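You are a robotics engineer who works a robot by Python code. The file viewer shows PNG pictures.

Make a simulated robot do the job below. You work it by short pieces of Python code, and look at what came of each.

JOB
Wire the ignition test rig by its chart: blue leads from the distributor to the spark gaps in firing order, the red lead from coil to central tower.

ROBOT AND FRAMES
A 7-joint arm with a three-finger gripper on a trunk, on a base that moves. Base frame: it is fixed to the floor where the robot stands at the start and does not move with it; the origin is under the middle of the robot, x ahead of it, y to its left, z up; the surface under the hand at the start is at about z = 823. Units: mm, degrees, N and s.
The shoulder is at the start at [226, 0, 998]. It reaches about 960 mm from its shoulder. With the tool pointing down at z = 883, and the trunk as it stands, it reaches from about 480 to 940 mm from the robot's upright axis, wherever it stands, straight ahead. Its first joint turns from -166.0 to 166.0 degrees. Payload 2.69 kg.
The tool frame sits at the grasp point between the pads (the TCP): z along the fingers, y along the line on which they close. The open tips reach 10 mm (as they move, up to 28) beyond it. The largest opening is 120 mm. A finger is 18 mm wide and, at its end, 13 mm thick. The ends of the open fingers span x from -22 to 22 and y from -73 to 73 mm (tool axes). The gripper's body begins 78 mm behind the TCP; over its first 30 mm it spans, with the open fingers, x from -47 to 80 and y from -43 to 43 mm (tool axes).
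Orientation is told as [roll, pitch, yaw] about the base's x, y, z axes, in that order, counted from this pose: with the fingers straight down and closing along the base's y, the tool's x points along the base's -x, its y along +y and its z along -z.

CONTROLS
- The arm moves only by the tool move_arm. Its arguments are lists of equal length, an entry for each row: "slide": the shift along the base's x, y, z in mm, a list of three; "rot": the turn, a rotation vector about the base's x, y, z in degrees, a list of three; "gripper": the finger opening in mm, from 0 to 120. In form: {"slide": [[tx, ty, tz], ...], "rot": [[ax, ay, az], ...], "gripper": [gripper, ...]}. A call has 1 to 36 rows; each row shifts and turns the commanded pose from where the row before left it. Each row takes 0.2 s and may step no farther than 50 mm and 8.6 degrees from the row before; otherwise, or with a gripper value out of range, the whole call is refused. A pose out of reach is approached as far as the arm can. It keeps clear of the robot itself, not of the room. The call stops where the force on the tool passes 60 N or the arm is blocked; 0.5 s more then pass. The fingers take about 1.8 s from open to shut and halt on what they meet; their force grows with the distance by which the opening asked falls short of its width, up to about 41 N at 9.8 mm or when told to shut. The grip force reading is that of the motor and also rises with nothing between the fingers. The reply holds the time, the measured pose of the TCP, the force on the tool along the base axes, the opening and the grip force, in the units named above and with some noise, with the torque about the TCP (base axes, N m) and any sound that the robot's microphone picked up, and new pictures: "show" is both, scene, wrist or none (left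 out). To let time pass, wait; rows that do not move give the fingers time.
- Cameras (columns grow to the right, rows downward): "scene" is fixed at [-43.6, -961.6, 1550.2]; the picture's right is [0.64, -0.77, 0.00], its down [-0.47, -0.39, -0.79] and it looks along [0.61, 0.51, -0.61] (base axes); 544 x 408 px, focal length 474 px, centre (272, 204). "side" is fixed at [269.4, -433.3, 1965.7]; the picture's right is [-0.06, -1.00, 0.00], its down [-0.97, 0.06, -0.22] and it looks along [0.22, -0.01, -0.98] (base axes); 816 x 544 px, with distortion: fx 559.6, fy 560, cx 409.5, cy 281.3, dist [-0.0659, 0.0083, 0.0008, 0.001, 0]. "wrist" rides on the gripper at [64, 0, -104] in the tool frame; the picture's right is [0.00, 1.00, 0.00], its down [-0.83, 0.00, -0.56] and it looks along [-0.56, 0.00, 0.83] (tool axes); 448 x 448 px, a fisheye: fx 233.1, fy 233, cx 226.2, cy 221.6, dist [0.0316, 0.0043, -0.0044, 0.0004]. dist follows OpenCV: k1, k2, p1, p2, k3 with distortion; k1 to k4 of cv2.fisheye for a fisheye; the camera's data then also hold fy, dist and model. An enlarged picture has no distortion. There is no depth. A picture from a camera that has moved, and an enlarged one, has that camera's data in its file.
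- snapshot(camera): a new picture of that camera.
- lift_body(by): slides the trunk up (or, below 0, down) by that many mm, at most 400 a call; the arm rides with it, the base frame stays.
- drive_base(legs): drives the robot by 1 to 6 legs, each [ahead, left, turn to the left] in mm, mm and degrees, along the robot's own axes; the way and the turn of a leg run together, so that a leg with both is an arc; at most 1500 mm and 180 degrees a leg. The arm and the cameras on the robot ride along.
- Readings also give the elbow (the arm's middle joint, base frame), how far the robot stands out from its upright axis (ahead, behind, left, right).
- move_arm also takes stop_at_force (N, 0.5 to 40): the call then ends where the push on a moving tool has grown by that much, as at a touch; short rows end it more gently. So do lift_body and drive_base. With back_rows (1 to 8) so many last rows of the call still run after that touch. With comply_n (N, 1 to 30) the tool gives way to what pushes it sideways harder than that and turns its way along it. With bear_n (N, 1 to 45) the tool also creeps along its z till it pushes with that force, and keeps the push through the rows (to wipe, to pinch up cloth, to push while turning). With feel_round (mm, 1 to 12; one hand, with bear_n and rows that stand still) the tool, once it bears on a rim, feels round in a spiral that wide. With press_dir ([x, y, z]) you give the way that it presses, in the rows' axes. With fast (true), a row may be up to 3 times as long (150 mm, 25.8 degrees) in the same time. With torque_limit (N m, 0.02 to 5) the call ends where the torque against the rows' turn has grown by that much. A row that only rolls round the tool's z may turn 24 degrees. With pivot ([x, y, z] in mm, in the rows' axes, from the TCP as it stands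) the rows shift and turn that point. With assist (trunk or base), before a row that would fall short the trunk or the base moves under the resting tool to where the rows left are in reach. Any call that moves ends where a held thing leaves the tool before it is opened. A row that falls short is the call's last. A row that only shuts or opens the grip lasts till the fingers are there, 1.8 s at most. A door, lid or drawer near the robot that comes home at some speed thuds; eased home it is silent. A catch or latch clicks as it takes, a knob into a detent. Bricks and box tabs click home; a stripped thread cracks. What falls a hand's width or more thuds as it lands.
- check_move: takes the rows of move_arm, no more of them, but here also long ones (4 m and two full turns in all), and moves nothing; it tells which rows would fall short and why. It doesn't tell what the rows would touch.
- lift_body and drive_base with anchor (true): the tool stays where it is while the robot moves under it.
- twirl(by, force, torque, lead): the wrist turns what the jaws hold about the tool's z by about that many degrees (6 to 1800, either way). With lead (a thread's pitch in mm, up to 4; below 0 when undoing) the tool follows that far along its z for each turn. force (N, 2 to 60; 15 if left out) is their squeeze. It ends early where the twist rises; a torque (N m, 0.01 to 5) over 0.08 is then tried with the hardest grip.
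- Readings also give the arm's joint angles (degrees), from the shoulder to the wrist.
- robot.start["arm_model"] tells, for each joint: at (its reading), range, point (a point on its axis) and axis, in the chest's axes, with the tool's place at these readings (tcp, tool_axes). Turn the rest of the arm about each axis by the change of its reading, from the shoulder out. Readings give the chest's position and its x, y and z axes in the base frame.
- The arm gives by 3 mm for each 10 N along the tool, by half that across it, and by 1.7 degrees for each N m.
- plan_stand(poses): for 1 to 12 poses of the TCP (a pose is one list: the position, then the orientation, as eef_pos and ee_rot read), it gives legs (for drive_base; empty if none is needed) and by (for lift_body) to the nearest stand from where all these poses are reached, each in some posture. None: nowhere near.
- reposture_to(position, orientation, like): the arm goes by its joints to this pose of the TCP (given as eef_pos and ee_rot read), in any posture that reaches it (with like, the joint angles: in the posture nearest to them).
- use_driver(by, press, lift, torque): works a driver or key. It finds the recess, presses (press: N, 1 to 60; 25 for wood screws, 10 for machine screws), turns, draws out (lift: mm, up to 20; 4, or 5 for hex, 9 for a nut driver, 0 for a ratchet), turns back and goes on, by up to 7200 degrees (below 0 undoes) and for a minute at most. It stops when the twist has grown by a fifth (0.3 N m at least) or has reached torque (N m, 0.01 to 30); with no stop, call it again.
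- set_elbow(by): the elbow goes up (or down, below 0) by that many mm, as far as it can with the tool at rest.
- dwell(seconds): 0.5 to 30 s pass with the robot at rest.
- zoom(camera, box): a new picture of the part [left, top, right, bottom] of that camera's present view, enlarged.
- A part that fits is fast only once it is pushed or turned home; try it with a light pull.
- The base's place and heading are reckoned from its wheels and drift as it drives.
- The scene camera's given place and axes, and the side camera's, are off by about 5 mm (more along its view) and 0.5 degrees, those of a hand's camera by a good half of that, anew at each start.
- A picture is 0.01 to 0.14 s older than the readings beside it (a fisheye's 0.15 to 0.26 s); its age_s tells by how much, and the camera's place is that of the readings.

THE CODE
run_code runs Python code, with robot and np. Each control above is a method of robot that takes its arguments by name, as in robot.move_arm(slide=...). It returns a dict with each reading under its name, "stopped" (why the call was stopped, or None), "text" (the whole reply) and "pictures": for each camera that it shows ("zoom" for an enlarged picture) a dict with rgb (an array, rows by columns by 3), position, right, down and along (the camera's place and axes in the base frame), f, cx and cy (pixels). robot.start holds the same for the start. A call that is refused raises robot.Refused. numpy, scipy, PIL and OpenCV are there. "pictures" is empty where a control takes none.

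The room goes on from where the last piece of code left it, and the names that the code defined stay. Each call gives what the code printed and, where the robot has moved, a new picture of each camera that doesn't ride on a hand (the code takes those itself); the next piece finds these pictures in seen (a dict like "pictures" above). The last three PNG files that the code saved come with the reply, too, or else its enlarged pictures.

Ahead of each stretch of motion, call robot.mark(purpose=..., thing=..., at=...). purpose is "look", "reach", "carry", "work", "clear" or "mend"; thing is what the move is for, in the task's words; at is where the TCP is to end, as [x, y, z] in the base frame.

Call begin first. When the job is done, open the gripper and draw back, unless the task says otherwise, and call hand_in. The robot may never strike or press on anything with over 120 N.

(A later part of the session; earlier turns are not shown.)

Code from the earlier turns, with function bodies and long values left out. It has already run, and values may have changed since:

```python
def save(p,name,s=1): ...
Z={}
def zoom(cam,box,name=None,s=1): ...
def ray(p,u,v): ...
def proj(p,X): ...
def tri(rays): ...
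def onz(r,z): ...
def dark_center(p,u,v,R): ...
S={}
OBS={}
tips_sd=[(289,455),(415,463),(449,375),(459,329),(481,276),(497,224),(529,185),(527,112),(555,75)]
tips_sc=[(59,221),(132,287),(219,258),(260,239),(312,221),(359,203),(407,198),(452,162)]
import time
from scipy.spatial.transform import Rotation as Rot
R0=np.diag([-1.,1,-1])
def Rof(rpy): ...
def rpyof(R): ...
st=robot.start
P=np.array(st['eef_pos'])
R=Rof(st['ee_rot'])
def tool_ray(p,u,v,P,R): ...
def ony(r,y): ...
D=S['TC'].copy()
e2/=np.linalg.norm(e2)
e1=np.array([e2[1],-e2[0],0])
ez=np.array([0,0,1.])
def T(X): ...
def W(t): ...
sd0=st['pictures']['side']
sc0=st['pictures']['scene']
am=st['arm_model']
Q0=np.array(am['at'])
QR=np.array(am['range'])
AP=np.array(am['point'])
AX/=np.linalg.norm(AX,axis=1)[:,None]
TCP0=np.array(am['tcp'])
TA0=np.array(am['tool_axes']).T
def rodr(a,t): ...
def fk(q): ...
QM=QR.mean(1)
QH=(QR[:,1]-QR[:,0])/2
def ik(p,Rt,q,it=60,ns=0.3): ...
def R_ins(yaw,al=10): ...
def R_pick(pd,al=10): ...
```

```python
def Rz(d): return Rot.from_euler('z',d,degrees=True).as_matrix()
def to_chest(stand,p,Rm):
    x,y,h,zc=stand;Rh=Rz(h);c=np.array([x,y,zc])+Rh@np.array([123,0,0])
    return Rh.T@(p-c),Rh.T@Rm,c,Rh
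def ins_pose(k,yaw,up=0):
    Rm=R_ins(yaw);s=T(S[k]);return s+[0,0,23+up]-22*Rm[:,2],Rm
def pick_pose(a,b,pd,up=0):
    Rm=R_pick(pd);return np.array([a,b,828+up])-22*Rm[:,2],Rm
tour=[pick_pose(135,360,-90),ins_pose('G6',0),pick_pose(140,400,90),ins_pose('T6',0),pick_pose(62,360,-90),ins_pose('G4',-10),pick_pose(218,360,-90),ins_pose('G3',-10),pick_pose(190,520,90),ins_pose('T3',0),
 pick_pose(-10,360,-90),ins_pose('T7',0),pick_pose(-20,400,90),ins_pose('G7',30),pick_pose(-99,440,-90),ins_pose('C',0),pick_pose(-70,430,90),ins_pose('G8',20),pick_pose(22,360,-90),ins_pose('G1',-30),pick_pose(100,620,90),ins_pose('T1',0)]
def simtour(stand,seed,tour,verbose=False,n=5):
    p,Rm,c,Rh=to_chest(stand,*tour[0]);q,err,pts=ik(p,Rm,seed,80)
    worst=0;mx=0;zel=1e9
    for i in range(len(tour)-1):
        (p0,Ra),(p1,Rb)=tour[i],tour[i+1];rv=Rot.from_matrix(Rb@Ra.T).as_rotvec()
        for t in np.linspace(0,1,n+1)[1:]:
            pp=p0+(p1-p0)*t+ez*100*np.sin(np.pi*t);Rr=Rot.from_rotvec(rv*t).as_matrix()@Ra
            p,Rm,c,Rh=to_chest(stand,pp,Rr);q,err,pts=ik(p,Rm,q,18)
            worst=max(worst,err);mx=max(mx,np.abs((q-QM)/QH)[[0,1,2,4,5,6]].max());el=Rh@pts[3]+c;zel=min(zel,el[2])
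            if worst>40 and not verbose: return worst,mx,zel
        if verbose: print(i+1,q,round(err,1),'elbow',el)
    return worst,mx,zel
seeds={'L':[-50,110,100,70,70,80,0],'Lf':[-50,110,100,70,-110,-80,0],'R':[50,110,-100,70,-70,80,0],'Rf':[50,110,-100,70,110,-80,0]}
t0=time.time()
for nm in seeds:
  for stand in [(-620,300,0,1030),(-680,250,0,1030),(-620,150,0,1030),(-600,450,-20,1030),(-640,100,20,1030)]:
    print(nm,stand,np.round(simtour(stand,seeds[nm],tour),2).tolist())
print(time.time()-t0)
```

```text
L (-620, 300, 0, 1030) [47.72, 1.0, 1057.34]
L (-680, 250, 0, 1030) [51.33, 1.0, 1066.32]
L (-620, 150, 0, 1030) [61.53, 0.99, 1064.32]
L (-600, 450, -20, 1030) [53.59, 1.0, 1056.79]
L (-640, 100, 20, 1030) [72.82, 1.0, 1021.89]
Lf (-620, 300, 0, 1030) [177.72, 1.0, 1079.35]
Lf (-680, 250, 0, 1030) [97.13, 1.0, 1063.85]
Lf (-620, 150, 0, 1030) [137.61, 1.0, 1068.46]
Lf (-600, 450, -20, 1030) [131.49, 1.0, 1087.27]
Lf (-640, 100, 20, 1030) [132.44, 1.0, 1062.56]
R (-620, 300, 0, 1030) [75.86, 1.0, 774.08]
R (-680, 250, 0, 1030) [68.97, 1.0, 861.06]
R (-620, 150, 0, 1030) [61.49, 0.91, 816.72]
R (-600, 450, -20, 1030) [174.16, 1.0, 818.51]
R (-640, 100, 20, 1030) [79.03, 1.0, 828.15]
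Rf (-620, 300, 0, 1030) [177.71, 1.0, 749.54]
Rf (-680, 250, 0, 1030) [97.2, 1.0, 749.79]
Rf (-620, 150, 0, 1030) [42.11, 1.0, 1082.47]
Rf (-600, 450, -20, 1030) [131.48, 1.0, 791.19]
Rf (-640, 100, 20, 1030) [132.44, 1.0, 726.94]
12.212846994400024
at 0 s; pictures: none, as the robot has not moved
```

```python
def Rx_(t):
    c,s=np.cos(t),np.sin(t);o=np.ones_like(t);z=0*t
    return np.stack([np.stack([o,z,z],-1),np.stack([z,c,-s],-1),np.stack([z,s,c],-1)],-2)
def Ry_(t):
    c,s=np.cos(t),np.sin(t);o=np.ones_like(t);z=0*t
    return np.stack([np.stack([c,z,s],-1),np.stack([z,o,z],-1),np.stack([-s,z,c],-1)],-2)
def Rz_(t):
    c,s=np.cos(t),np.sin(t);o=np.ones_like(t);z=0*t
    return np.stack([np.stack([c,-s,z],-1),np.stack([s,c,z],-1),np.stack([z,z,o],-1)],-2)
RT=np.array([[0,0,1.],[0,1,0],[-1,0,0]])
LA=np.hypot(360,35.3);OF=np.arctan2(35.3,360)
def aik(p,Rm,q3s):
    """chest frame; returns (2,n,7) joint angles for wrist sign +,-; elbow (n,3)"""
    w=p-235.4*Rm[:,2]-[100,0,0];d=np.linalg.norm(w)
    if d>2*LA: return None,None
    q4=2*np.arccos(d/2/LA)+2*OF
    el=np.array([360,0,35.3]);w0=el+Ry_(np.array(-q4))@np.array([360,0,-35.3])
    q3=np.radians(np.array(q3s,float));v=Rx_(q3)@w0
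    r=np.hypot(v[:,0],v[:,2]);sn=w[2]/r
    th=np.arcsin(np.clip(sn,-1,1))-np.arctan2(v[:,2],v[:,0])
    v2=np.einsum('nij,nj->ni',Ry_(-th),v)
    a1=np.arctan2(w[1],w[0])-np.arctan2(v2[:,1],v2[:,0])
    R3=Rz_(a1)@Ry_(-th)@Rx_(q3);R4=R3@Ry_(np.array(-q4))
    M=np.transpose(R4,(0,2,1))@(Rm@RT.T)
    out=[]
    for sg in(1,-1):
        b=sg*np.arccos(np.clip(M[:,0,0],-1,1))
        q5=np.arctan2(-sg*M[:,1,0],sg*M[:,2,0]);q7=np.arctan2(-sg*M[:,0,1],-sg*M[:,0,2])
        Q=np.degrees(np.stack([-a1,th+np.pi/2,q3,q4+0*q3,q5,b,q7],-1));Q[:,0]=(Q[:,0]+180)%360-180
        Q[np.abs(sn)>1]=999
        out.append(Q)
    return np.array(out),R3@el+[100,0,0]
Q,E=aik(TCP0,TA0,[51.15]);print(Q,E)
def margin(Q): return np.minimum(Q-QR[:,0],QR[:,1]-Q).min(-1)
q3s=np.arange(-145,146,5)
def show(stand,poses,names):
    for nm,(p,Rm) in zip(names,poses):
        pc,Rc,c,Rh=to_chest(stand,p,Rm);Q,E=aik(pc,Rc,q3s)
        if Q is None: print(nm,'far');continue
        m=margin(Q);s=''
        for sg in(0,1):
            s+='|'+''.join('#' if x>15 else('+' if x>3 else '.') for x in m[sg])
        print('%-6s'%nm,s)
names=['p135','G6','f140','T6','p62','G4','p218','G3','f190','T3','p-10','T7','f-20','G7','pred','C','f-70','G8','p22','G1','f100','T1']
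for stand in [(-620,300,0,1030),(-620,300,0,850)]:
    print(stand);show(stand,tour,names)
```

```text
[[[ -24.6  117.7   51.1  112.6   47.   109.5   74.3]]

 [[ -24.6  117.7   51.1  112.6 -133.  -109.5 -105.7]]] [[391.8 103.4 187.1]]
(-620, 300, 0, 1030)
p135   |.......++###++............................++######++.......|.......++###++............................++######++.......
G6     |......++#.+############################++++.......+++......|......++#####++......+++++++##################+####++......
f140   |.......++######+++..........................+++###++.......|.......++######+++..........................+++###++.......
T6     |........+++++++++++++++++++++++++++++++++++................|........+++++......++++++++++++++++++++++++................
p62    |........++##++.............................++####++........|........++##++.............................++####++........
G4     |..............+++++++++++++++..............................|.......++########+++...........++++++#############++.......
p218   |...+++++####+++.........................++++#######+++++...|...+++++####+++.........................++++#######+++++...
G3     |...........................................................|.......++#########+++............+++++############++.......
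f190   |....++++########++++.......................+++#####++++....|....++++########++++.......................+++#####++++....
T3     |........+++++++++++++++++++++++++++++++++++................|........+++++.......+++++++++++++++++++++++................
p-10   |..........+#++.............................++###+..........|..........++++.............................++###+..........
T7     |.......++###########################+++++..................|.......++##+.++++++++++++###########+++++..................
f-20   |..........++++++.............................+##+..........|..........+####+.............................+##+..........
G7     |.++++#############################+++++.............++++++.|.++++#+.....++####################+++++.............++++++.
pred   |...........+++..............................++++...........|............................................++++...........
C      |...........................................................|...........................................................
f-70   |...........+.................................+++...........|...........+++++.............................+++...........
G8     |.++++################################++++++......+++++++++.|.++++#++....+########################+++++++....++++++++++.
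p22    |.........++#++.............................++###++.........|.........+++++.............................++###++.........
G1     |.......++......+++++###########################+...+.......|.......++#+++++###########++++++++.........+######++.......
f100   |......+++++++++++++........................+++####+++......|......+++#######+++........................+++####+++......
T1     |.........++++++++++++++++++++++++++++++++..................|........+++...+++++++++++++++++++++++++++..................
(-620, 300, 0, 850)
p135   |............++............................+++++............|............++............................+++++............
G6     |............+#####################+++.......+++............|............+##+++++.........++++###+++++++++#+............
f140   |............++#++............................++............|............++#++............................++............
T6     |..............+###############++++.........................|...............+++++++...........+.........................
p62    |.............++..........................++#++.............|.............++..........................++#++.............
G4     |..............+#########+++++............++#+..............|..............+########+++......+++#########+..............
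p218   |.........++++..............................+++++++.........|.........++++..............................+++++++.........
G3     |..............+######+++++..............++##+..............|..............+########+++......+++#########+..............
f190   |.........++++#++++...........................+++++.........|.........++++#++++...........................+++++.........
T3     |...............+#############++++..........................|...............+###++++++..................................
p-10   |...............+.........................+#+...............|...............+.........................+#+...............
T7     |..............+###############++++.........................|..............++.................+.........................
f-20   |...............++++.......................++...............|...............++++.......................++...............
G7     |.......++++#####################+++++..............+.......|.......++.....+#################+++++..............+.......
pred   |................+.......................+++................|........................................+++................
C      |...........................................................|...........................................................
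f-70   |................+........................++................|................+#+......................++................
G8     |.......++++#######################+++++++......+++++.......|.......+.....++###################++++++++...+++++++.......
p22    |..............++.........................++++..............|..............++.........................++++..............
G1     |..............+++......+++++################+..............|..............+++++++++++++.......++++######+..............
f100   |...........+++++++..........................++++...........|...........+++#+++..........................++++...........
T1     |...............+++++++++++++++++...........................|...........................................................
at 0 s; pictures: none, as the robot has not moved
```

```python
np.set_printoptions(precision=0,suppress=True,linewidth=190)
stand=(-640,280,0,1030)
for nm,(p,Rm) in list(zip(names,tour)):
    pc,Rc,c,Rh=to_chest(stand,p,Rm);Q,E=aik(pc,Rc,[-95,95])
    if Q is None: print(nm,'far');continue
    print('%-6s'%nm,'R',Q[0,0],Q[1,0,4:],Rh@E[0]+c,' L',Q[0,1],Q[1,1,4:],Rh@E[1]+c)
np.set_printoptions(precision=1,suppress=True,linewidth=190)
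```

```text
p135   R [ 31. 102. -95.  88. -83.  94. -34.] [ 97. -94. 146.] [ -97.  128. 1102.]  L [ -57.  102.   95.   88.   69.   81. -119.] [-111.  -81.   61.] [-193.  555. 1102.]
G6     R [  96.   93.  -95.  111. -162.   15.   75.] [  18.  -15. -105.] [-419.  -81. 1046.]  L [-14.  93.  95. 111. 168.  95. -97.] [-12. -95.  83.] [ -60.  336. 1046.]
f140   R [ 37. 102. -95.  89. -71.  78. 140.] [109. -78. -40.] [-113.   98. 1103.]  L [-52. 102.  95.  89.  86.  91.  54.] [ -94.  -91. -126.] [-172.  536. 1103.]
T6     R [ 120.   93.  -95.  134. -163.   14.   74.] [  17.  -14. -106.] [-567.  -49. 1047.]  L [ -13.   93.   95.  134.  166.  119. -102.] [ -14. -119.   78.] [ -59.  326. 1047.]
p62    R [ 38. 106. -95. 104. -80.  90. -25.] [100. -90. 155.] [-121.   96. 1127.]  L [ -67.  106.   95.  104.   67.   76. -124.] [-113.  -76.   56.] [-248.  585. 1127.]
G4     R [  87.   93.  -95.  126. -172.   48.   89.] [  8. -48. -91.] [-361.  -77. 1047.]  L [-38.  93.  95. 126. 171.  76. -94.] [ -9. -76.  86.] [-113.  476. 1047.]
p218   R [ 21.  98. -95.  64. -88.  96. -48.] [ 92. -96. 132.] [ -71.  187. 1080.]  L [ -43.   98.   95.   64.   71.   86. -110.] [-109.  -86.   70.] [-132.  497. 1080.]
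G3     R [  81.   93.  -95.  129. -173.   57.   91.] [  7. -57. -89.] [-328.  -70. 1047.]  L [-47.  93.  95. 129. 172.  71. -93.] [ -8. -71.  87.] [-146.  519. 1047.]
f190   R [ 16.  99. -95.  67. -74.  81. 140.] [106. -81. -40.] [ -64.  218. 1082.]  L [-51.  99.  95.  67.  90.  92.  75.] [ -90.  -92. -105.] [-167.  536. 1082.]
T3     R [ 122.   93.  -95.  139. -166.   18.   77.] [  14.  -18. -103.] [-575.  -45. 1045.]  L [ -17.   93.   95.  139.  167.  120. -102.] [ -13. -120.   78.] [ -63.  353. 1045.]
p-10   R [ 43. 112. -95. 119. -76.  85. -17.] [104. -85. 163.] [-146.   79. 1161.]  L [ -77.  112.   95.  119.   64.   70. -126.] [-116.  -70.   54.] [-305.  598. 1161.]
T7     R [ 128.   93.  -95.  131. -123.    5.   32.] [  57.   -5. -148.] [-613.  -24. 1048.]  L [  -2.   93.   95.  131.  164.  127. -105.] [ -16. -127.   75.] [ -56.  258. 1048.]
f-20   R [ 51. 114. -95. 123. -67.  64. 156.] [113. -64. -24.] [-182.   46. 1174.]  L [-73. 114.  95. 123.  79.  81.  42.] [-101.  -81. -138.] [-284.  584. 1174.]
G7     R [ 88.  92. -95.  74.  -7.  44. -86.] [173. -44.  94.] [-370.  -79. 1037.]  L [  14.   92.   95.   74.  164.  117. -100.] [ -16. -117.   80.] [ -77.  157. 1037.]
pred   R [ 32. 118. -95. 128. -70.  80.   1.] [ 110.  -80. -179.] [-125.  142. 1194.]  L [ -97.  118.   95.  128.   60.   66. -112.] [-120.  -66.   68.] [-422.  603. 1194.]
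C      R [ 113.   83.  -95.  160. -169.   49.   75.] [  11.  -49. -105.] [-526.  -62.  986.]  L [-48.  83.  95. 160. 178. 113. -89.] [  -2. -113.   91.] [-151.  521.  986.]
f-70   R [ 49. 120. -95. 130. -66.  58. 164.] [114. -58. -16.] [-185.   66. 1207.]  L [-83. 120.  95. 130.  77.  75.  45.] [-103.  -75. -135.] [-343.  587. 1207.]
G8     R [ 91.  92. -95.  75.  -8.  36. -84.] [172. -36.  96.] [-386.  -80. 1037.]  L [ 16.  92.  95.  75. 165. 110. -98.] [ -15. -110.   82.] [ -80.  149. 1037.]
p22    R [ 41. 109. -95. 112. -78.  88. -20.] [102. -88. 160.] [-135.   85. 1144.]  L [ -72.  109.   95.  112.   66.   72. -126.] [-114.  -72.   54.] [-279.  595. 1144.]
G1     R [  52.   93.  -95.  125. -169.  102.   98.] [  11. -102.  -82.] [-167.   19. 1048.]  L [-73.  93.  95. 125. 168.  22. -81.] [-12. -22.  99.] [-278.  613. 1048.]
f100   R [ 10. 101. -95.  80. -75.  78. 158.] [105. -78. -22.] [ -62.  252. 1093.]  L [-70. 101.  95.  80.  89.  89.  80.] [ -91.  -89. -100.] [-261.  600. 1093.]
T1     R [ 137.   93.  -95.  141. -133.    6.   41.] [  47.   -6. -139.] [-656.    9. 1044.]  L [  -4.   93.   95.  141.  162.  135. -108.] [ -18. -135.   72.] [ -56.  268. 1044.]
at 0 s; pictures: none, as the robot has not moved
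```

```python
poses={'p135':pick_pose(135,360,-90),'p218':pick_pose(218,360,-90),'p218u':pick_pose(218,360,-90,100),'p-75':pick_pose(-75,365,-90),'p-75u':pick_pose(-75,365,-90,100),'pred':pick_pose(-99,450,-90),'predu':pick_pose(-99,450,-90,80),
 'f140':pick_pose(140,400,90),'f200':pick_pose(200,600,90),'f-70':pick_pose(-70,430,90),'f-70u':pick_pose(-70,430,75,80),'f60':pick_pose(60,560,100),
 'G6':ins_pose('G6',0),'G5':ins_pose('G5',-15),'G4':ins_pose('G4',-5),'G3':ins_pose('G3',0),'G1':ins_pose('G1',0),'G7':ins_pose('G7',25),'G8':ins_pose('G8',15),'G8u':ins_pose('G8',15,120),
 'T6':ins_pose('T6',0),'T3':ins_pose('T3',5),'T4':ins_pose('T4',0),'T8':ins_pose('T8',0),'T1':ins_pose('T1',0),'C':ins_pose('C',35)}
q3r=np.arange(-140,-30,4)
def evalstand(stand,verbose=False):
    ms=[]
    for nm,(p,Rm) in poses.items():
        pc,Rc,c,Rh=to_chest(stand,p,Rm);Q,E=aik(pc,Rc,q3r)
        if Q is None: return -99
        Q=Q[0];Ew=E@Rh.T+c
        m=margin(Q);m=np.minimum(m,110-Q[:,0]);m=np.minimum(m,Q[:,3]-40)
        m=np.where((Ew[:,0]>-230)&(Ew[:,2]<1060),-50,m);m=np.where(Ew[:,2]<880,-50,m)
        i=m.argmax();ms.append(m[i])
        if verbose: print('%-6s'%nm,Q[i].round(),round(m[i]),Ew[i].round())
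    ms=np.sort(ms);return ms[0]+0.3*ms[:6].mean()
res=[]
for sx in range(-520,-370,20):
  for sy in range(260,420,20):
    for h in (-35,):
      for zc in (1030,990):
        stand=(sx-223*np.cos(np.radians(h)),sy-223*np.sin(np.radians(h)),h,zc)
        res.append((evalstand(stand),sx,sy,stand))
res.sort(key=lambda r:-r[0])
for r in res[:8]:print(round(r[0],1),r[1],r[2],np.round(r[3]))
evalstand(res[0][3],True)
```

```text
8.4 -420 380 [-603.  508.  -35.  990.]
7.8 -400 400 [-583.  528.  -35. 1030.]
7.8 -400 380 [-583.  508.  -35. 1030.]
7.6 -420 380 [-603.  508.  -35. 1030.]
7.6 -420 360 [-603.  488.  -35.  990.]
7.1 -380 400 [-563.  528.  -35. 1030.]
6.6 -440 360 [-623.  488.  -35. 1030.]
6.3 -400 380 [-583.  508.  -35.  990.]
p135   [  8. 105. -92.  89. -82.  95. -44.] 19 [-140.  170. 1083.]
p218   [ -5. 103. -96.  65. -84.  96. -57.] 19 [-100.  232. 1070.]
p218u  [ -8. 112. -96.  57. -77. 102. -62.] 12 [-107.  257. 1123.]
p-75   [ 29. 104. -80. 132. -76.  97. -21.] 15 [-234.   85. 1086.]
p-75u  [ 30. 113. -68. 125. -63. 103. -25.] 11 [-252.   97. 1140.]
pred   [ 14. 105. -80. 133. -73.  97.  -6.] 14 [-169.  140. 1091.]
predu  [ 14. 107. -68. 128. -64. 106.  -7.] 9 [-171.  145. 1107.]
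f140   [ 12. 105. -92.  88. -67.  82. 130.] 19 [-157.  149. 1081.]
f200   [-19. 103. -96.  63. -69.  83. 136.] 21 [ -72.  318. 1068.]
f-70   [ 32. 104. -80. 131. -69.  79. 155.] 16 [-253.   73. 1083.]
f-70u  [ 37. 118. -72. 128. -54.  76. 164.] 6 [-292.   93. 1170.]
f60    [  1. 104. -88. 101. -70.  81. 144.] 20 [-116.  204. 1077.]
G6     [  57.   71.  -68.   95. -101.   33.   -8.] 52 [-398.   35.  884.]
G5     [  57.   75.  -76.  111. -150.   42.   47.] 14 [-395.   30.  903.]
G4     [  57.   74.  -76.  113. -139.   36.   37.] 25 [-401.   30.  900.]
G3     [  56.   73.  -76.  117. -137.   37.   36.] 27 [-394.   32.  894.]
G1     [  50.   77.  -80.  126. -154.   47.   57.] 10 [-355.   32.  917.]
G7     [  40.  110. -132.   52.   41.   61. -104.] 12 [-305.   52. 1091.]
G8     [  42.  110. -132.   53.   43.   52. -104.] 13 [-315.   49. 1093.]
G8u    [  40.  118. -132.   46.   40.   57.  -90.] 6 [-307.   70. 1139.]
T6     [ 82.  73. -76. 117. -92.  30.  -7.] 28 [-548.   56.  893.]
T3     [ 84.  72. -76. 120. -84.  32. -15.] 26 [-559.   62.  888.]
T4     [ 91.  77. -80. 129. -95.  26.   1.] 18 [-601.   76.  913.]
T8     [ 96.  77. -80. 129. -84.  26. -10.] 14 [-627.   93.  913.]
T1     [ 96.  71. -76. 124. -79.  34. -19.] 14 [-620.   99.  881.]
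C      [ 85.  92. -88. 122. -16.  34. -74.] 25 [-569.   51. 1004.]
at 0 s; pictures: none, as the robot has not moved
```

```python
h=-40;STAND=(-420-223*np.cos(np.radians(h)),380-223*np.sin(np.radians(h)),h,997)
print(STAND,evalstand(STAND))
p,Rm=pick_pose(135,365,-90,130)
pc,Rc,c,Rh=to_chest(STAND,p,Rm);Q,E=aik(pc,Rc,[-70,-80,-90,-95,-100]);print(Q[0].round(),(E@Rh.T+c).round())
q1=Q[0][2]
def pathshow(qa,qb,stand):
    _,_,c,Rh=to_chest(stand,np.zeros(3),np.eye(3))
    xa=Rh@fk(qa)[0]+c;xb=Rh@fk(qb)[0]+c
    for t in np.linspace(0,1,9):
        x,Rx,pts,_=fk(qa+(qb-qa)*t);x=Rh@x+c
        u=(xb-xa)/np.linalg.norm(xb-xa)
        print(round(t,2),x.round(),'el',(Rh@pts[3]+c).round(),'wr',(Rh@pts[5]+c).round(),'dev',round(np.linalg.norm(np.cross(x-xa,u))),(Rh@Rx[:,2]).round(1))
pathshow(Q0,q1,STAND)
```

```text
(np.float64(-590.827910815532), np.float64(523.3416369600982), -40, 997) 9.213347412072896
[[  -3.  101.  -70.   80.  -90.  118.  -47.]
 [  -0.  109.  -80.   80.  -80.  109.  -48.]
 [   1.  118.  -90.   80.  -70.  101.  -50.]
 [   0.  122.  -95.   80.  -65.   97.  -52.]
 [  -0.  126. -100.   80.  -61.   94.  -54.]] [[-121.  193. 1076.]
 [-139.  190. 1123.]
 [-156.  200. 1167.]
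 [-164.  208. 1186.]
 [-172.  218. 1204.]]
0.0 [-389.   64. 1092.] el [-130.  272. 1184.] wr [-389.   64. 1327.] dev 0 [-0. -0. -1.]
0.12 [-459.  138. 1186.] el [-137.  265. 1191.] wr [-397.  146. 1413.] dev 133 [-0.3 -0.  -1. ]
0.25 [-483.  254. 1264.] el [-143.  259. 1195.] wr [-374.  246. 1473.] dev 273 [-0.5  0.  -0.9]
0.38 [-449.  390. 1309.] el [-146.  254. 1196.] wr [-319.  347. 1500.] dev 390 [-0.6  0.2 -0.8]
0.5 [-357.  512. 1308.] el [-148.  248. 1195.] wr [-236.  432. 1494.] dev 452 [-0.5  0.3 -0.8]
0.62 [-223.  587. 1259.] el [-148.  240. 1191.] wr [-136.  487. 1455.] dev 439 [-0.4  0.4 -0.8]
0.75 [ -74.  590. 1174.] el [-149.  230. 1184.] wr [ -31.  504. 1388.] dev 346 [-0.2  0.4 -0.9]
0.88 [  54.  513. 1071.] el [-152.  216. 1176.] wr [  64.  477. 1304.] dev 189 [-0.   0.2 -1. ]
1.0 [135. 369. 980.] el [-156.  200. 1167.] wr [ 135.  410. 1211.] dev 0 [ 0.  -0.2 -1. ]
at 0 s; pictures: none, as the robot has not moved
```

```python
TH=np.degrees(np.arctan2(e1[1],e1[0]))
BT=np.column_stack([e1,e2,ez])   # table axes in base
goal=W([STAND[0],STAND[1],0])[:2]-np.array(st['robot x, y, heading'][:2])
th=np.radians(STAND[2]+TH-st['robot x, y, heading'][2])
V=np.array([[np.sin(th)/th,-(1-np.cos(th))/th],[(1-np.cos(th))/th,np.sin(th)/th]])
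al=np.linalg.solve(V,goal);print(goal,al,np.degrees(th))
robot.mark(purpose='reach',thing='first blue lead',at=W(pick_pose(135,360,-90)[0]).round().tolist())
r=robot.drive_base(legs=[[float(al[0]),float(al[1]),float(np.degrees(th))]])
print(r['text'])
```

```text
[ -6.5 -51.6] [ 22.7 -49.8] -63.43989304463764
clock: 3.3
eef_pos: [-2.3, -556.9, 1092.7]
ee_rot: [0.0, -0.1, -63.4]
force: [-0.1, 0.7, -0.2]
torque: [-0.01, -0.01, 0.02]
opening: 119.9
gripper_force: 0.1
joint angles: [-24.6, 117.8, 51.2, 112.6, 47.0, 109.5, 74.3]
elbow: [318.5, -467.9, 1184.6]
trunk travel left (down, up): [-575.0, 38.0]
robot x, y, heading: [-6.1, -52.6, -63.5]
stands out: [592.0, 306.0, 306.0, 306.0]
chest position: [50.8, -164.9, 998.6]
chest axes: [[0.4478, -0.8941, 0.0001], [0.8941, 0.4478, -0.0002], [0.0001, 0.0002, 1.0]]
at 3 s; pictures: scene, side
```

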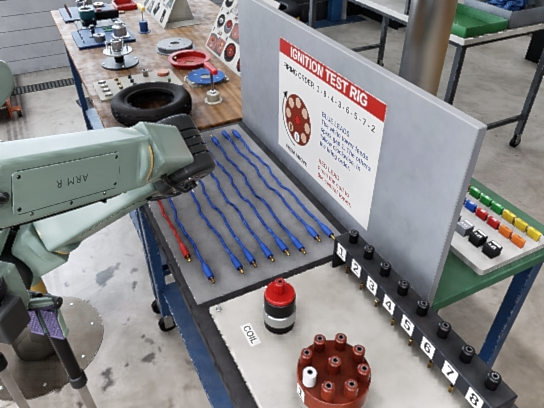

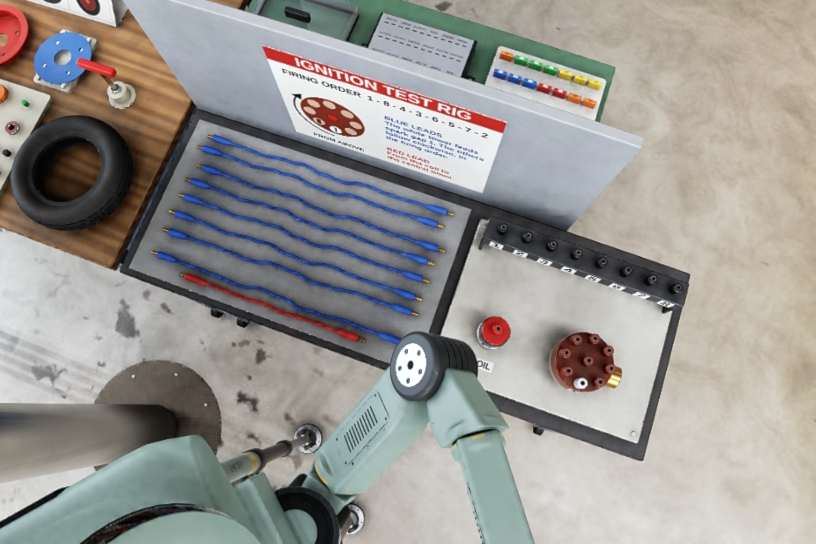

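```python
LAST=r
def upd(r):
    global LAST
    LAST=r;return r
def cur():
    return T(LAST['eef_pos']),BT.T@Rof(LAST['ee_rot'])
def brief(r=None):
    r=r or LAST
    p=T(r['eef_pos']);Rm=BT.T@Rof(r['ee_rot'])
    print('t',r['clock'],'T',p,'z',Rm[:,2].round(3).tolist(),'x',Rm[:,0].round(3).tolist(),'F',BT.T@np.array(r['force']),'open',r['opening'],r['gripper_force'],'q',np.array(r['joint angles']).round(),'el',T(r['elbow']).round(),'stop',r['stopped'])
    for l in r['text'].split('\n'):
        if l.split(':')[0] not in('clock','eef_pos','ee_rot','force','torque','opening','gripper_force','joint angles','elbow','trunk travel left (down, up)','robot x, y, heading','stands out','chest position','chest axes'): print('   ',l)
p,Rm=pick_pose(135,358,-90,130)
try:
    r=upd(robot.reposture_to(position=W(p).tolist(),orientation=rpyof(BT@Rm).tolist(),like=[1,116,-88,80,-72,102,-50]))
    brief()
except robot.Refused as e: print('refused',e)
```

```text
refused it found no way there; nothing moved
at 3 s; pictures: scene, side
```

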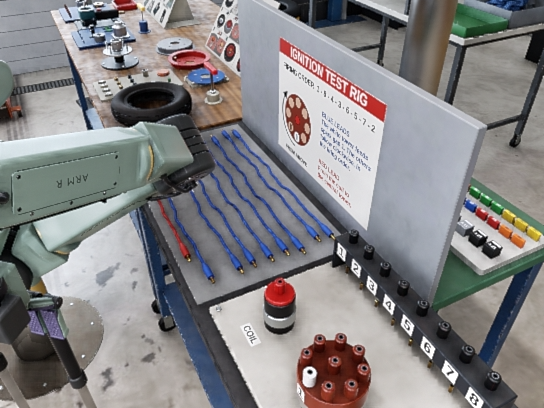

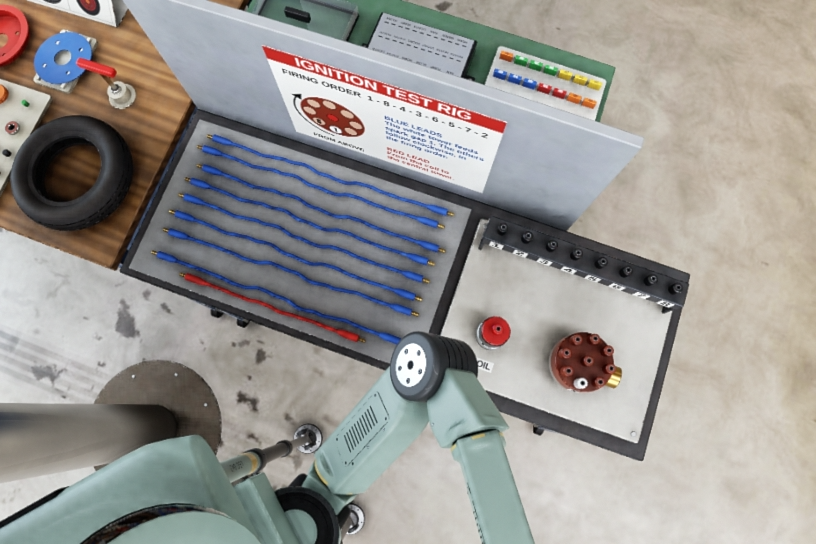

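```python
def chestT(r=None):
    r=r or LAST
    return T(r['chest position']),BT.T@np.array(r['chest axes']).T
c,Rh=chestT();print(c,Rh.round(2).tolist())
def pathshow(qa,qb):
    c,Rh=chestT();qa=np.array(qa,float);qb=np.array(qb,float)
    xa=Rh@fk(qa)[0]+c;xb=Rh@fk(qb)[0]+c
    for t in np.linspace(0,1,7):
        xc,Rx,pts,_=fk(qa+(qb-qa)*t);x=Rh@xc+c
        u=(xb-xa)/np.linalg.norm(xb-xa)
        print(round(t,2),x.round(),'chest',xc.round(),'el',(Rh@pts[3]+c).round(),'wr',(Rh@pts[5]+c).round(),'dev',round(np.linalg.norm(np.cross(x-xa,u))),(Rh@Rx[:,2]).round(1))
qa=LAST['joint angles'];qb=[1,116,-88,80,-72,102,-50]
for qm in ([-12,108,-20,85,-12,100,12],[-12,100,-20,90,-12,105,12],[-12,90,-15,100,-10,110,12]):
    print(qm);pathshow(qa,qm);pathshow(qm,qb)
```

```text
[-495.7  442.   998.6] [[0.77, 0.64, 0.0], [-0.64, 0.77, 0.0], [0.0, -0.0, 1.0]]
[-12, 108, -20, 85, -12, 100, 12]
0.0 [-387.   62. 1093.] chest [ 327. -223.   94.] el [-129.  270. 1186.] wr [-388.   61. 1329.] dev 0 [ 0.  0. -1.]
0.17 [-435.   98. 1165.] chest [ 268. -225.  166.] el [-129.  264. 1182.] wr [-377.  107. 1393.] dev 74 [-0.2 -0.  -1. ]
0.33 [-460.  157. 1238.] chest [ 210. -196.  239.] el [-128.  258. 1177.] wr [-349.  161. 1445.] dev 128 [-0.5 -0.  -0.9]
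0.5 [-457.  234. 1304.] chest [ 163. -135.  305.] el [-126.  252. 1170.] wr [-305.  218. 1483.] dev 153 [-0.6  0.1 -0.8]
0.67 [-423.  323. 1354.] chest [132. -45. 355.] el [-124.  246. 1162.] wr [-246.  274. 1501.] dev 141 [-0.8  0.2 -0.6]
0.83 [-356.  412. 1379.] chest [126.  66. 381.] el [-122.  240. 1152.] wr [-176.  323. 1501.] dev 89 [-0.8  0.4 -0.5]
1.0 [-263.  490. 1374.] chest [148. 186. 376.] el [-120.  233. 1141.] wr [ -98.  360. 1480.] dev 0 [-0.7  0.6 -0.4]
0.0 [-263.  490. 1374.] chest [148. 186. 376.] el [-120.  233. 1141.] wr [ -98.  360. 1480.] dev 0 [-0.7  0.6 -0.4]
0.17 [-189.  553. 1325.] chest [165. 282. 326.] el [-124.  229. 1146.] wr [ -60.  405. 1456.] dev 82 [-0.5  0.6 -0.6]
0.33 [-106.  583. 1258.] chest [209. 357. 259.] el [-129.  224. 1150.] wr [ -18.  437. 1420.] dev 135 [-0.4  0.6 -0.7]
0.5 [ -25.  577. 1181.] chest [275. 405. 183.] el [-134.  218. 1153.] wr [  26.  454. 1375.] dev 154 [-0.2  0.5 -0.8]
0.67 [  47.  535. 1104.] chest [357. 420. 105.] el [-139.  210. 1155.] wr [  69.  454. 1324.] dev 136 [-0.1  0.3 -0.9]
0.83 [ 104.  462. 1034.] chest [447. 400.  35.] el [-145.  202. 1156.] wr [ 107.  437. 1268.] dev 83 [-0.   0.1 -1. ]
1.0 [139. 365. 979.] chest [537. 348. -20.] el [-152.  193. 1158.] wr [ 138.  403. 1211.] dev 0 [ 0.  -0.2 -1. ]
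[-12, 100, -20, 90, -12, 105, 12]
0.0 [-387.   62. 1093.] chest [ 327. -223.   94.] el [-129.  270. 1186.] wr [-388.   61. 1329.] dev 0 [ 0.  0. -1.]
0.17 [-429.  100. 1159.] chest [ 270. -220.  160.] el [-125.  263. 1175.] wr [-372.  106. 1387.] dev 71 [-0.2 -0.  -1. ]
0.33 [-447.  159. 1225.] chest [ 219. -186.  226.] el [-120.  255. 1162.] wr [-338.  158. 1433.] dev 122 [-0.5  0.  -0.9]
0.5 [-436.  232. 1282.] chest [ 180. -123.  284.] el [-116.  248. 1147.] wr [-288.  212. 1464.] dev 144 [-0.6  0.1 -0.8]
0.67 [-395.  313. 1323.] chest [160. -34. 324.] el [-112.  241. 1131.] wr [-223.  264. 1475.] dev 132 [-0.7  0.2 -0.6]
0.83 [-328.  393. 1338.] chest [160.  70. 339.] el [-108.  233. 1113.] wr [-148.  310. 1465.] dev 83 [-0.8  0.4 -0.5]
1.0 [-240.  463. 1322.] chest [183. 180. 323.] el [-105.  226. 1094.] wr [ -69.  346. 1433.] dev 0 [-0.7  0.5 -0.5]
0.0 [-240.  463. 1322.] chest [183. 180. 323.] el [-105.  226. 1094.] wr [ -69.  346. 1433.] dev 0 [-0.7  0.5 -0.5]
0.17 [-178.  528. 1282.] chest [189. 270. 283.] el [-111.  221. 1107.] wr [ -38.  394. 1416.] dev 78 [-0.6  0.6 -0.6]
0.33 [-106.  564. 1224.] chest [221. 343. 225.] el [-118.  217. 1119.] wr [  -2.  430. 1387.] dev 131 [-0.4  0.6 -0.7]
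0.5 [ -31.  566. 1155.] chest [278. 393. 156.] el [-126.  212. 1130.] wr [  36.  450. 1349.] dev 152 [-0.3  0.5 -0.8]
0.67 [  40.  531. 1085.] chest [354. 411.  86.] el [-133.  206. 1140.] wr [  74.  453. 1305.] dev 136 [-0.1  0.3 -0.9]
0.83 [  99.  462. 1024.] chest [444. 396.  25.] el [-142.  200. 1149.] wr [ 109.  437. 1257.] dev 84 [-0.   0.1 -1. ]
1.0 [139. 365. 979.] chest [537. 348. -20.] el [-152.  193. 1158.] wr [ 138.  403. 1211.] dev 0 [ 0.  -0.2 -1. ]
[-12, 90, -15, 100, -10, 110, 12]
0.0 [-387.   62. 1093.] chest [ 327. -223.   94.] el [-129.  270. 1186.] wr [-388.   61. 1329.] dev 0 [ 0.  0. -1.]
0.17 [-423.  103. 1145.] chest [ 274. -214.  146.] el [-120.  261. 1165.] wr [-369.  102. 1374.] dev 60 [-0.2  0.  -1. ]
0.33 [-434.  157. 1196.] chest [ 230. -179.  198.] el [-112.  251. 1142.] wr [-333.  147. 1409.] dev 102 [-0.4  0.  -0.9]
0.5 [-420.  221. 1240.] chest [ 200. -121.  242.] el [-105.  242. 1118.] wr [-282.  193. 1429.] dev 119 [-0.6  0.1 -0.8]
0.67 [-381.  289. 1269.] chest [187. -44. 271.] el [-100.  234. 1091.] wr [-219.  238. 1433.] dev 107 [-0.7  0.2 -0.7]
0.83 [-322.  354. 1276.] chest [189.  44. 278.] el [ -97.  225. 1063.] wr [-149.  278. 1417.] dev 67 [-0.7  0.3 -0.6]
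1.0 [-251.  413. 1258.] chest [206. 134. 259.] el [ -96.  218. 1033.] wr [ -77.  313. 1381.] dev 0 [-0.7  0.4 -0.5]
0.0 [-251.  413. 1258.] chest [206. 134. 259.] el [ -96.  218. 1033.] wr [ -77.  313. 1381.] dev 0 [-0.7  0.4 -0.5]
0.17 [-198.  487. 1239.] chest [200. 225. 241.] el [-102.  213. 1057.] wr [ -46.  372. 1377.] dev 81 [-0.6  0.5 -0.6]
0.33 [-132.  538. 1196.] chest [218. 307. 197.] el [-109.  209. 1080.] wr [ -11.  418. 1358.] dev 139 [-0.5  0.5 -0.7]
0.5 [ -57.  556. 1136.] chest [264. 368. 138.] el [-118.  206. 1101.] wr [  28.  447. 1327.] dev 165 [-0.4  0.5 -0.8]
0.67 [  20.  532. 1072.] chest [338. 399.  73.] el [-128.  202. 1121.] wr [  68.  455. 1289.] dev 151 [-0.2  0.3 -0.9]
0.83 [  88.  466. 1015.] chest [433. 393.  16.] el [-139.  198. 1140.] wr [ 106.  440. 1248.] dev 95 [-0.1  0.1 -1. ]
1.0 [139. 365. 979.] chest [537. 348. -20.] el [-152.  193. 1158.] wr [ 138.  403. 1211.] dev 0 [ 0.  -0.2 -1. ]
at 3 s; pictures: none, as the robot has not moved
```

```python
def pose_of(q):
    c,Rh=chestT();x,Rx,_,_=fk(np.array(q,float));return Rh@x+c,Rh@Rx
qm=[-12,100,-20,88,-12,100,12]
pm,Rmm=pose_of(qm)
try:
    upd(robot.reposture_to(position=W(pm).tolist(),orientation=rpyof(BT@Rmm).tolist(),like=qm));brief()
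    p,Rm=pick_pose(135,358,-90,130)
    upd(robot.reposture_to(position=W(p).tolist(),orientation=rpyof(BT@Rm).tolist(),like=qb));brief()
except robot.Refused as e: print('refused',e)
```

```text
t 6.8 T [-232.8  470.5 1348.2] z [-0.746, 0.557, -0.365] x [0.054, 0.597, 0.801] F [-0.  -0.7 -0.5] open 119.9 0.1 q [ 20. 122. -49.  88.  21. 103. -26.] el [-250.  134. 1206.] stop None
t 9.6 T [136.5 361.5 979.8] z [0.003, -0.17, -0.985] x [0.001, 0.985, -0.17] F [-0.1  0.8  0.5] open 119.9 0.1 q [  1. 116. -88.  80. -72. 102. -50.] el [-155.  191. 1157.] stop None
at 10 s; pictures: scene, side
```

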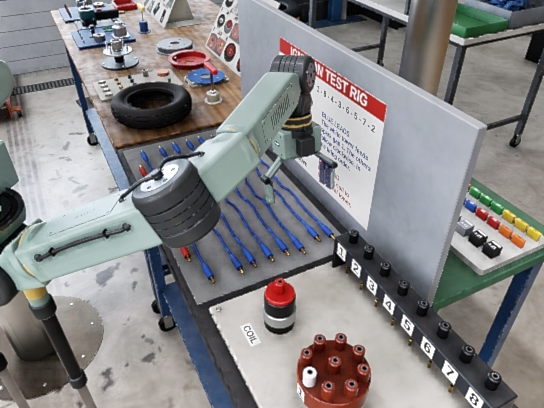

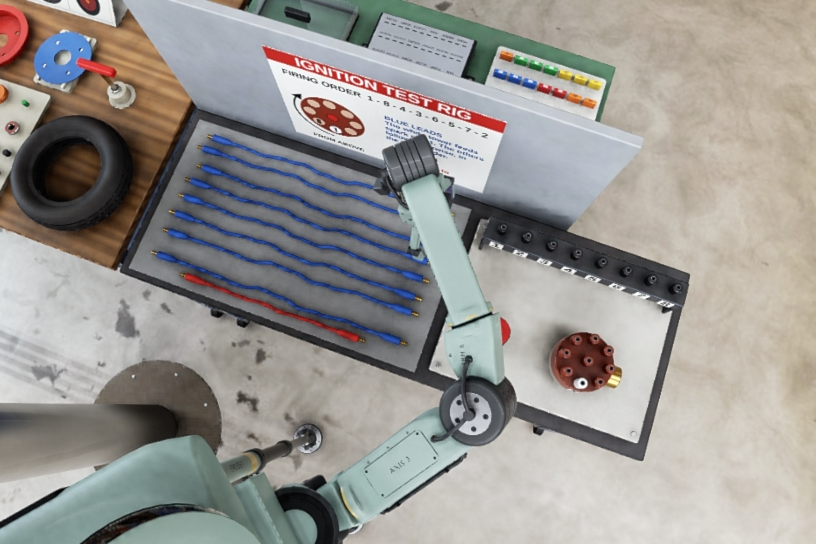

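```python
from PIL import ImageDraw
WP={}
def wsnap(name,s=2):
    r=robot.snapshot(camera='wrist');p=r['pictures']['wrist'];WP[name]=p
    if s: save(p,name+'.png',s)
    return r,p
r,p=wsnap('w1');print(r.keys());print(r['text'])
for k in ('G1','G2','G8','C','TC'): print(k,proj(p,S[k]))
print(proj(p,W([135.5,319.8,828])))
```

```text
dict_keys(['stopped', 'text', 'taken', 'pictures'])
taken
G1 [276.1 284.6]
G2 [269.3 304.9]
G8 [248.8 360. ]
C [122.8 300.6]
TC [155.3 342. ]
[226.8 152.5]
at 10 s; pictures: w1.png
```

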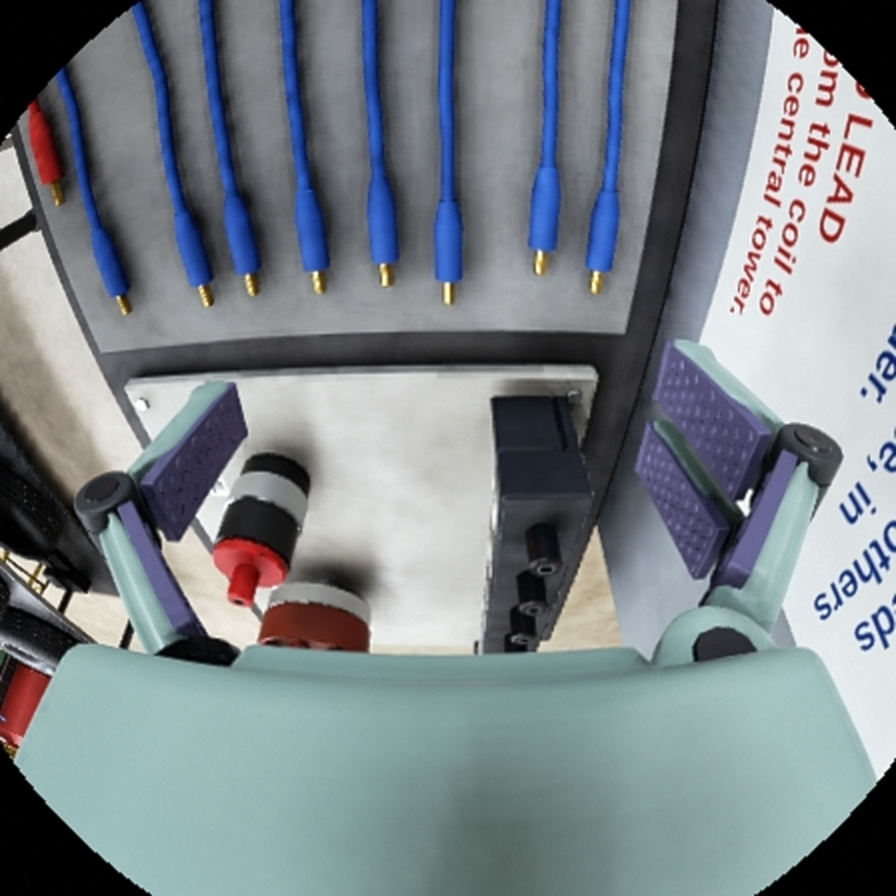

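```python
def wzoom(box,name,s=2,sv=True):
    r=robot.zoom(camera='wrist',box=[int(b) for b in box]);p=dict(r['pictures']['zoom'])
    p['P']=np.array(LAST['eef_pos']);p['R']=Rof(LAST['ee_rot']);p['cam']='wrist';Z[name]=p
    if sv: save(p,name+'.png',s)
    return p
wzoom([175,70,315,170],'w1a');wzoom([235,255,305,325],'w1b');wzoom([90,255,160,325],'w1c')
for k in('w1a','w1b','w1c'): print({a:(b if a!='rgb' else b.shape) for a,b in Z[k].items() if a in('f','cx','cy','rgb','position')})
```

```text
{'position': array([ 628. , -416.6, 1071.1]), 'f': 623.4, 'cx': 159.8, 'cy': 539.9, 'rgb': (448, 448, 3)}
{'position': array([ 628. , -416.6, 1071.1]), 'f': 1294.6, 'cx': -42.6, 'cy': -187.4, 'rgb': (448, 448, 3)}
{'position': array([ 628. , -416.6, 1071.1]), 'f': 1098.6, 'cx': 769.6, 'cy': -149.8, 'rgb': (448, 448, 3)}
at 10 s; pictures: w1a.png, w1b.png, w1c.png
```

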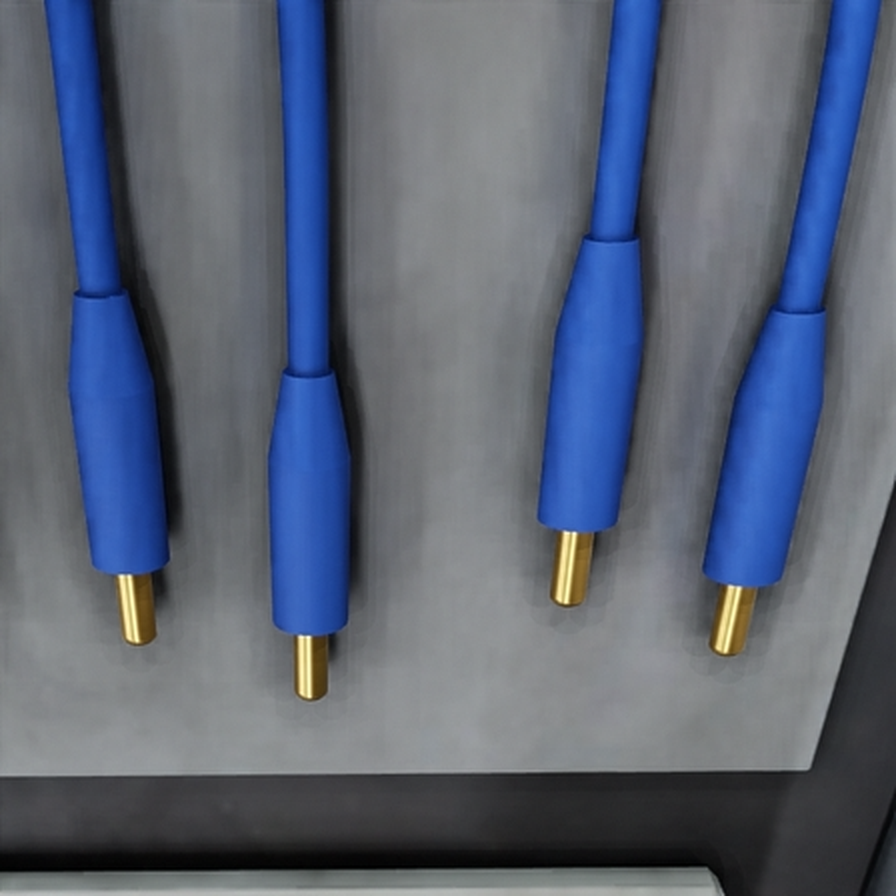

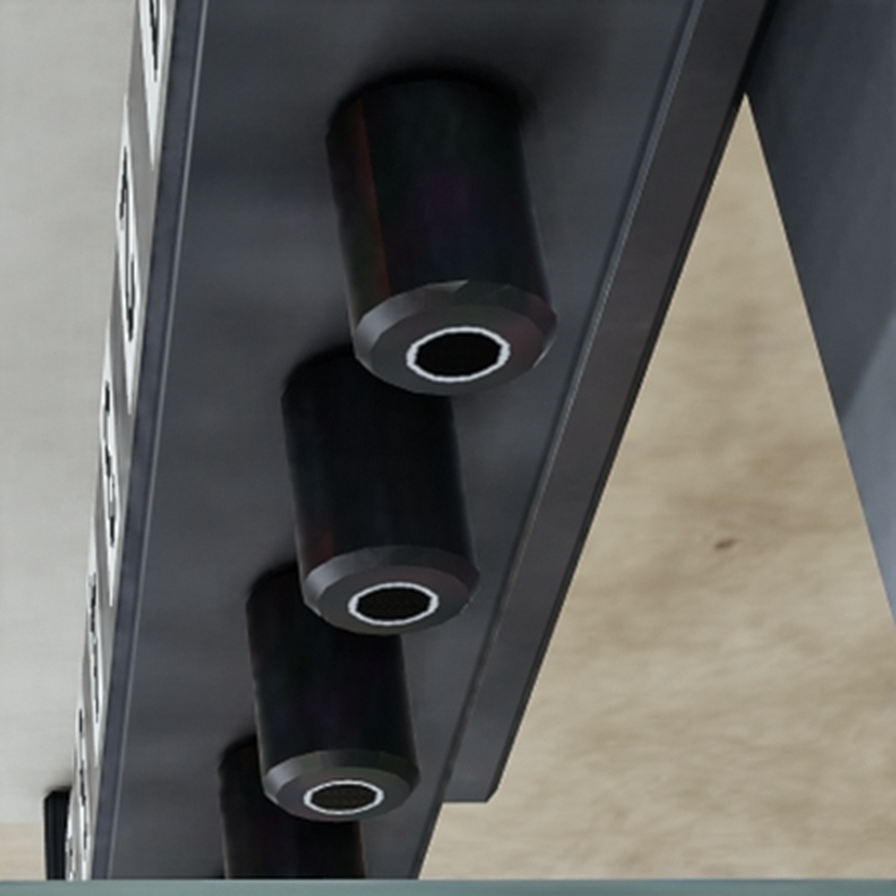

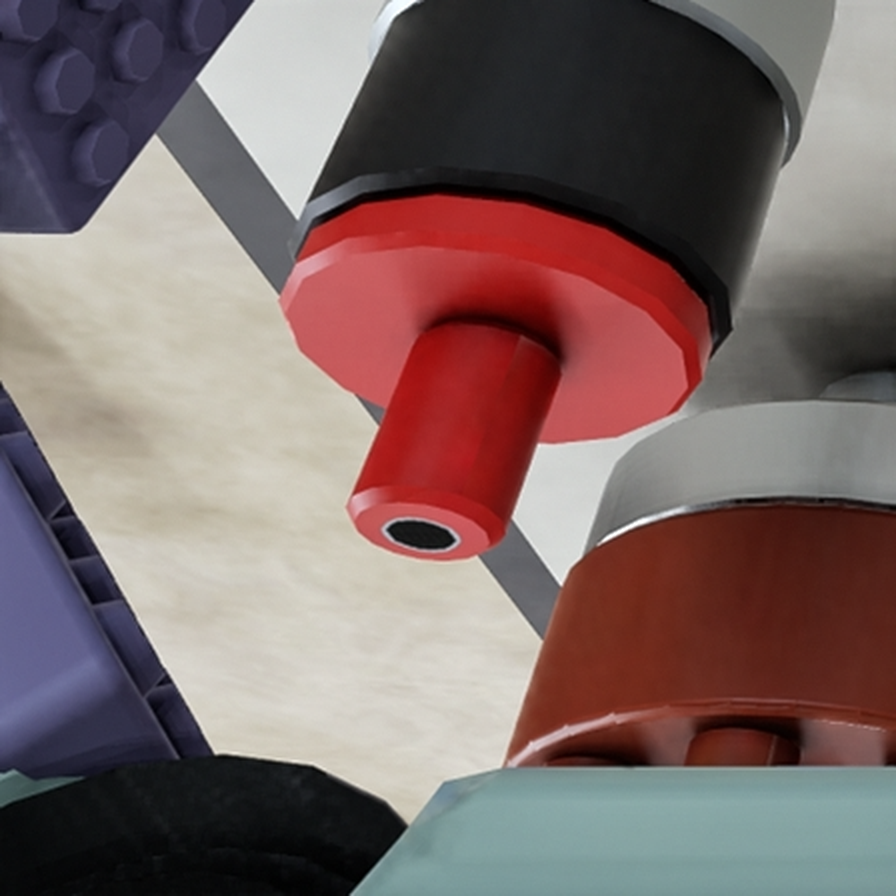

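```python
from scipy.optimize import least_squares
for k in Z:
    if 'cam' not in Z[k]:
        pos=Z[k]['position']
        Z[k]['cam']='scene' if pos[0]<0 else('side' if pos[2]>1900 else 'wrist0')
OB=[]  # (point, picture, u, v, sigma px)
for k,l in OBS.items():
    for p,u,v in l: OB.append((k,p,u,v,0.7))
for i,a in enumerate(tips_sd): OB.append(('R%d'%i,Z['ends_r'],a[0]-0.5,a[1],1.5))
for i,a in enumerate(tips_sc): OB.append(('R%d'%i,Z['ends_sc'],a[0],a[1],1.5))
def addw(k,name,u,v,sg=1.0,s=2): OB.append((k,Z[name],(u+.5)/s-.5,(v+.5)/s-.5,sg))
addw('G1','w1b',458,354);addw('G2','w1b',394,605);addw('G3','w1b',343,797);addw('C','w1c',421,535)
for k,u,v in(('R5',141,642),('R6',312,698),('R7',567,604),('R8',724,654)): addw(k,'w1a',u,v,1.5)
WP['w1']['cam']='wrist';Z['w1']=WP['w1']
for k,u,v in(('R0',59,203),('R1',128,312),('R2',209,304),('R3',254,294),('R4',319,292)): addw(k,'w1',u,v,1.0)
ring=['T1','T8','T4','T3','T6','T5','T7','T2']
def model(x):
    ox,oy,yaw,zt,rr,g1,g2,gs_,zg,cx_,cy_,zc,zm=x[18:31]
    Rm=Rz(yaw);o=np.array([ox,oy,0]);pts={}
    for i,k in enumerate(ring):
        a=np.radians(180-45*i);pts[k]=o+Rm@[rr*np.cos(a),rr*np.sin(a),zt]
    pts['TC']=o+[0,0,zt];pts['C']=o+Rm@[cx_,cy_,zt+zc]
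    for i in range(8): pts['G%d'%(i+1)]=o+Rm@[g1,g2-gs_*i,zt+zg]
    for i in range(9): pts['R%d'%i]=np.array([x[31+2*i],x[32+2*i],zm])
    return pts
CI={'scene':0,'side':6,'wrist':12}
def corr(p,x=None):
    x=XB if x is None else x
    d=x[CI[p['cam']]:CI[p['cam']]+6];Rc=np.column_stack([p['right'],p['down'],p['along']])
    q=dict(p);q['position']=p['position']+Rc@d[:3];Rn=Rc@Rot.from_rotvec(np.radians(d[3:])).as_matrix()
    q['right'],q['down'],q['along']=Rn.T;return q
x0=np.r_[np.zeros(18),0,0,0,942,43,190,225,50,0,0,175,0,829,np.array([T(onz(ray(Z['ends_r'],*a),828))[:2] for a in tips_sd]).ravel()]
sg0=np.r_[[7,7,10,.6,.6,.6]*2,[2,2,3,.3,.3,.3],50,50,5,50,1,5,5,0.5,1,3,3,1,4,[50]*18]
EXTRA=[]
def resid(x):
    pts=model(x);cache={};out=[]
    for k,p,u,v,s in OB:
        if id(p) not in cache: cache[id(p)]=corr(p,x)
        out+=list((proj(cache[id(p)],W(pts[k]))-[u,v])/s)
    return np.r_[out,(x-x0)/sg0,[f(x,pts) for f in EXTRA]]
def bundle(show=True):
    global XB,PT
    res=least_squares(resid,x0,x_scale=sg0,loss='soft_l1',f_scale=2);XB=res.x;PT=model(XB)
    sdv=np.sqrt(np.diag(np.linalg.inv(res.jac.T@res.jac)))
    np.set_printoptions(precision=2)
    print('cams',XB[:18].reshape(3,6));print('rig',XB[18:31]);print('sd ',sdv[18:31],sdv[12:18])
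    rr=res.fun[:2*len(OB)].reshape(-1,2);print('rms',np.sqrt((rr**2).mean()),[(OB[i][0],OB[i][1]['cam'],rr[i].round(1).tolist()) for i in range(len(OB)) if np.abs(rr[i]).max()>1.8])
    np.set_printoptions(precision=1)
bundle()
for k in PT: 
    if k[0]=='R' or k in('G1','G6','T6','C'):print(k,PT[k])
```

```text
cams [[-3.87 -0.45 -1.81  0.03 -0.19 -0.17]
 [-1.76  0.37 -1.64 -0.07  0.04 -0.41]
 [ 0.42 -0.16  1.16 -0.18 -0.1  -0.05]]
rig [ -2.52   1.24   0.53 944.45  42.98 189.77 225.    49.96  -0.05  -0.   174.94  -0.06 830.37]
sd  [2.52 2.98 0.24 2.18 0.22 0.96 1.14 0.25 0.49 0.32 0.92 0.49 2.41] [1.91 1.84 2.48 0.14 0.23 0.2 ]
rms 0.3191356844278942 []
T6 [ 40.5   1.6 944.4]
C [ -4.1 176.2 944.4]
G1 [185.1 228.  944.4]
G6 [187.5 -21.8 944.4]
R0 [-101.8  410.5  830.4]
R1 [-77.3 328.5 830.4]
R2 [-13.3 327.4 830.4]
R3 [ 19.3 331.7 830.4]
R4 [ 59.6 330.4 830.4]
R5 [ 98.9 332.2 830.4]
R6 [132.9 320.6 830.4]
R7 [182.7 340.2 830.4]
R8 [215.7 330.2 830.4]
at 10 s; pictures: none, as the robot has not moved
```

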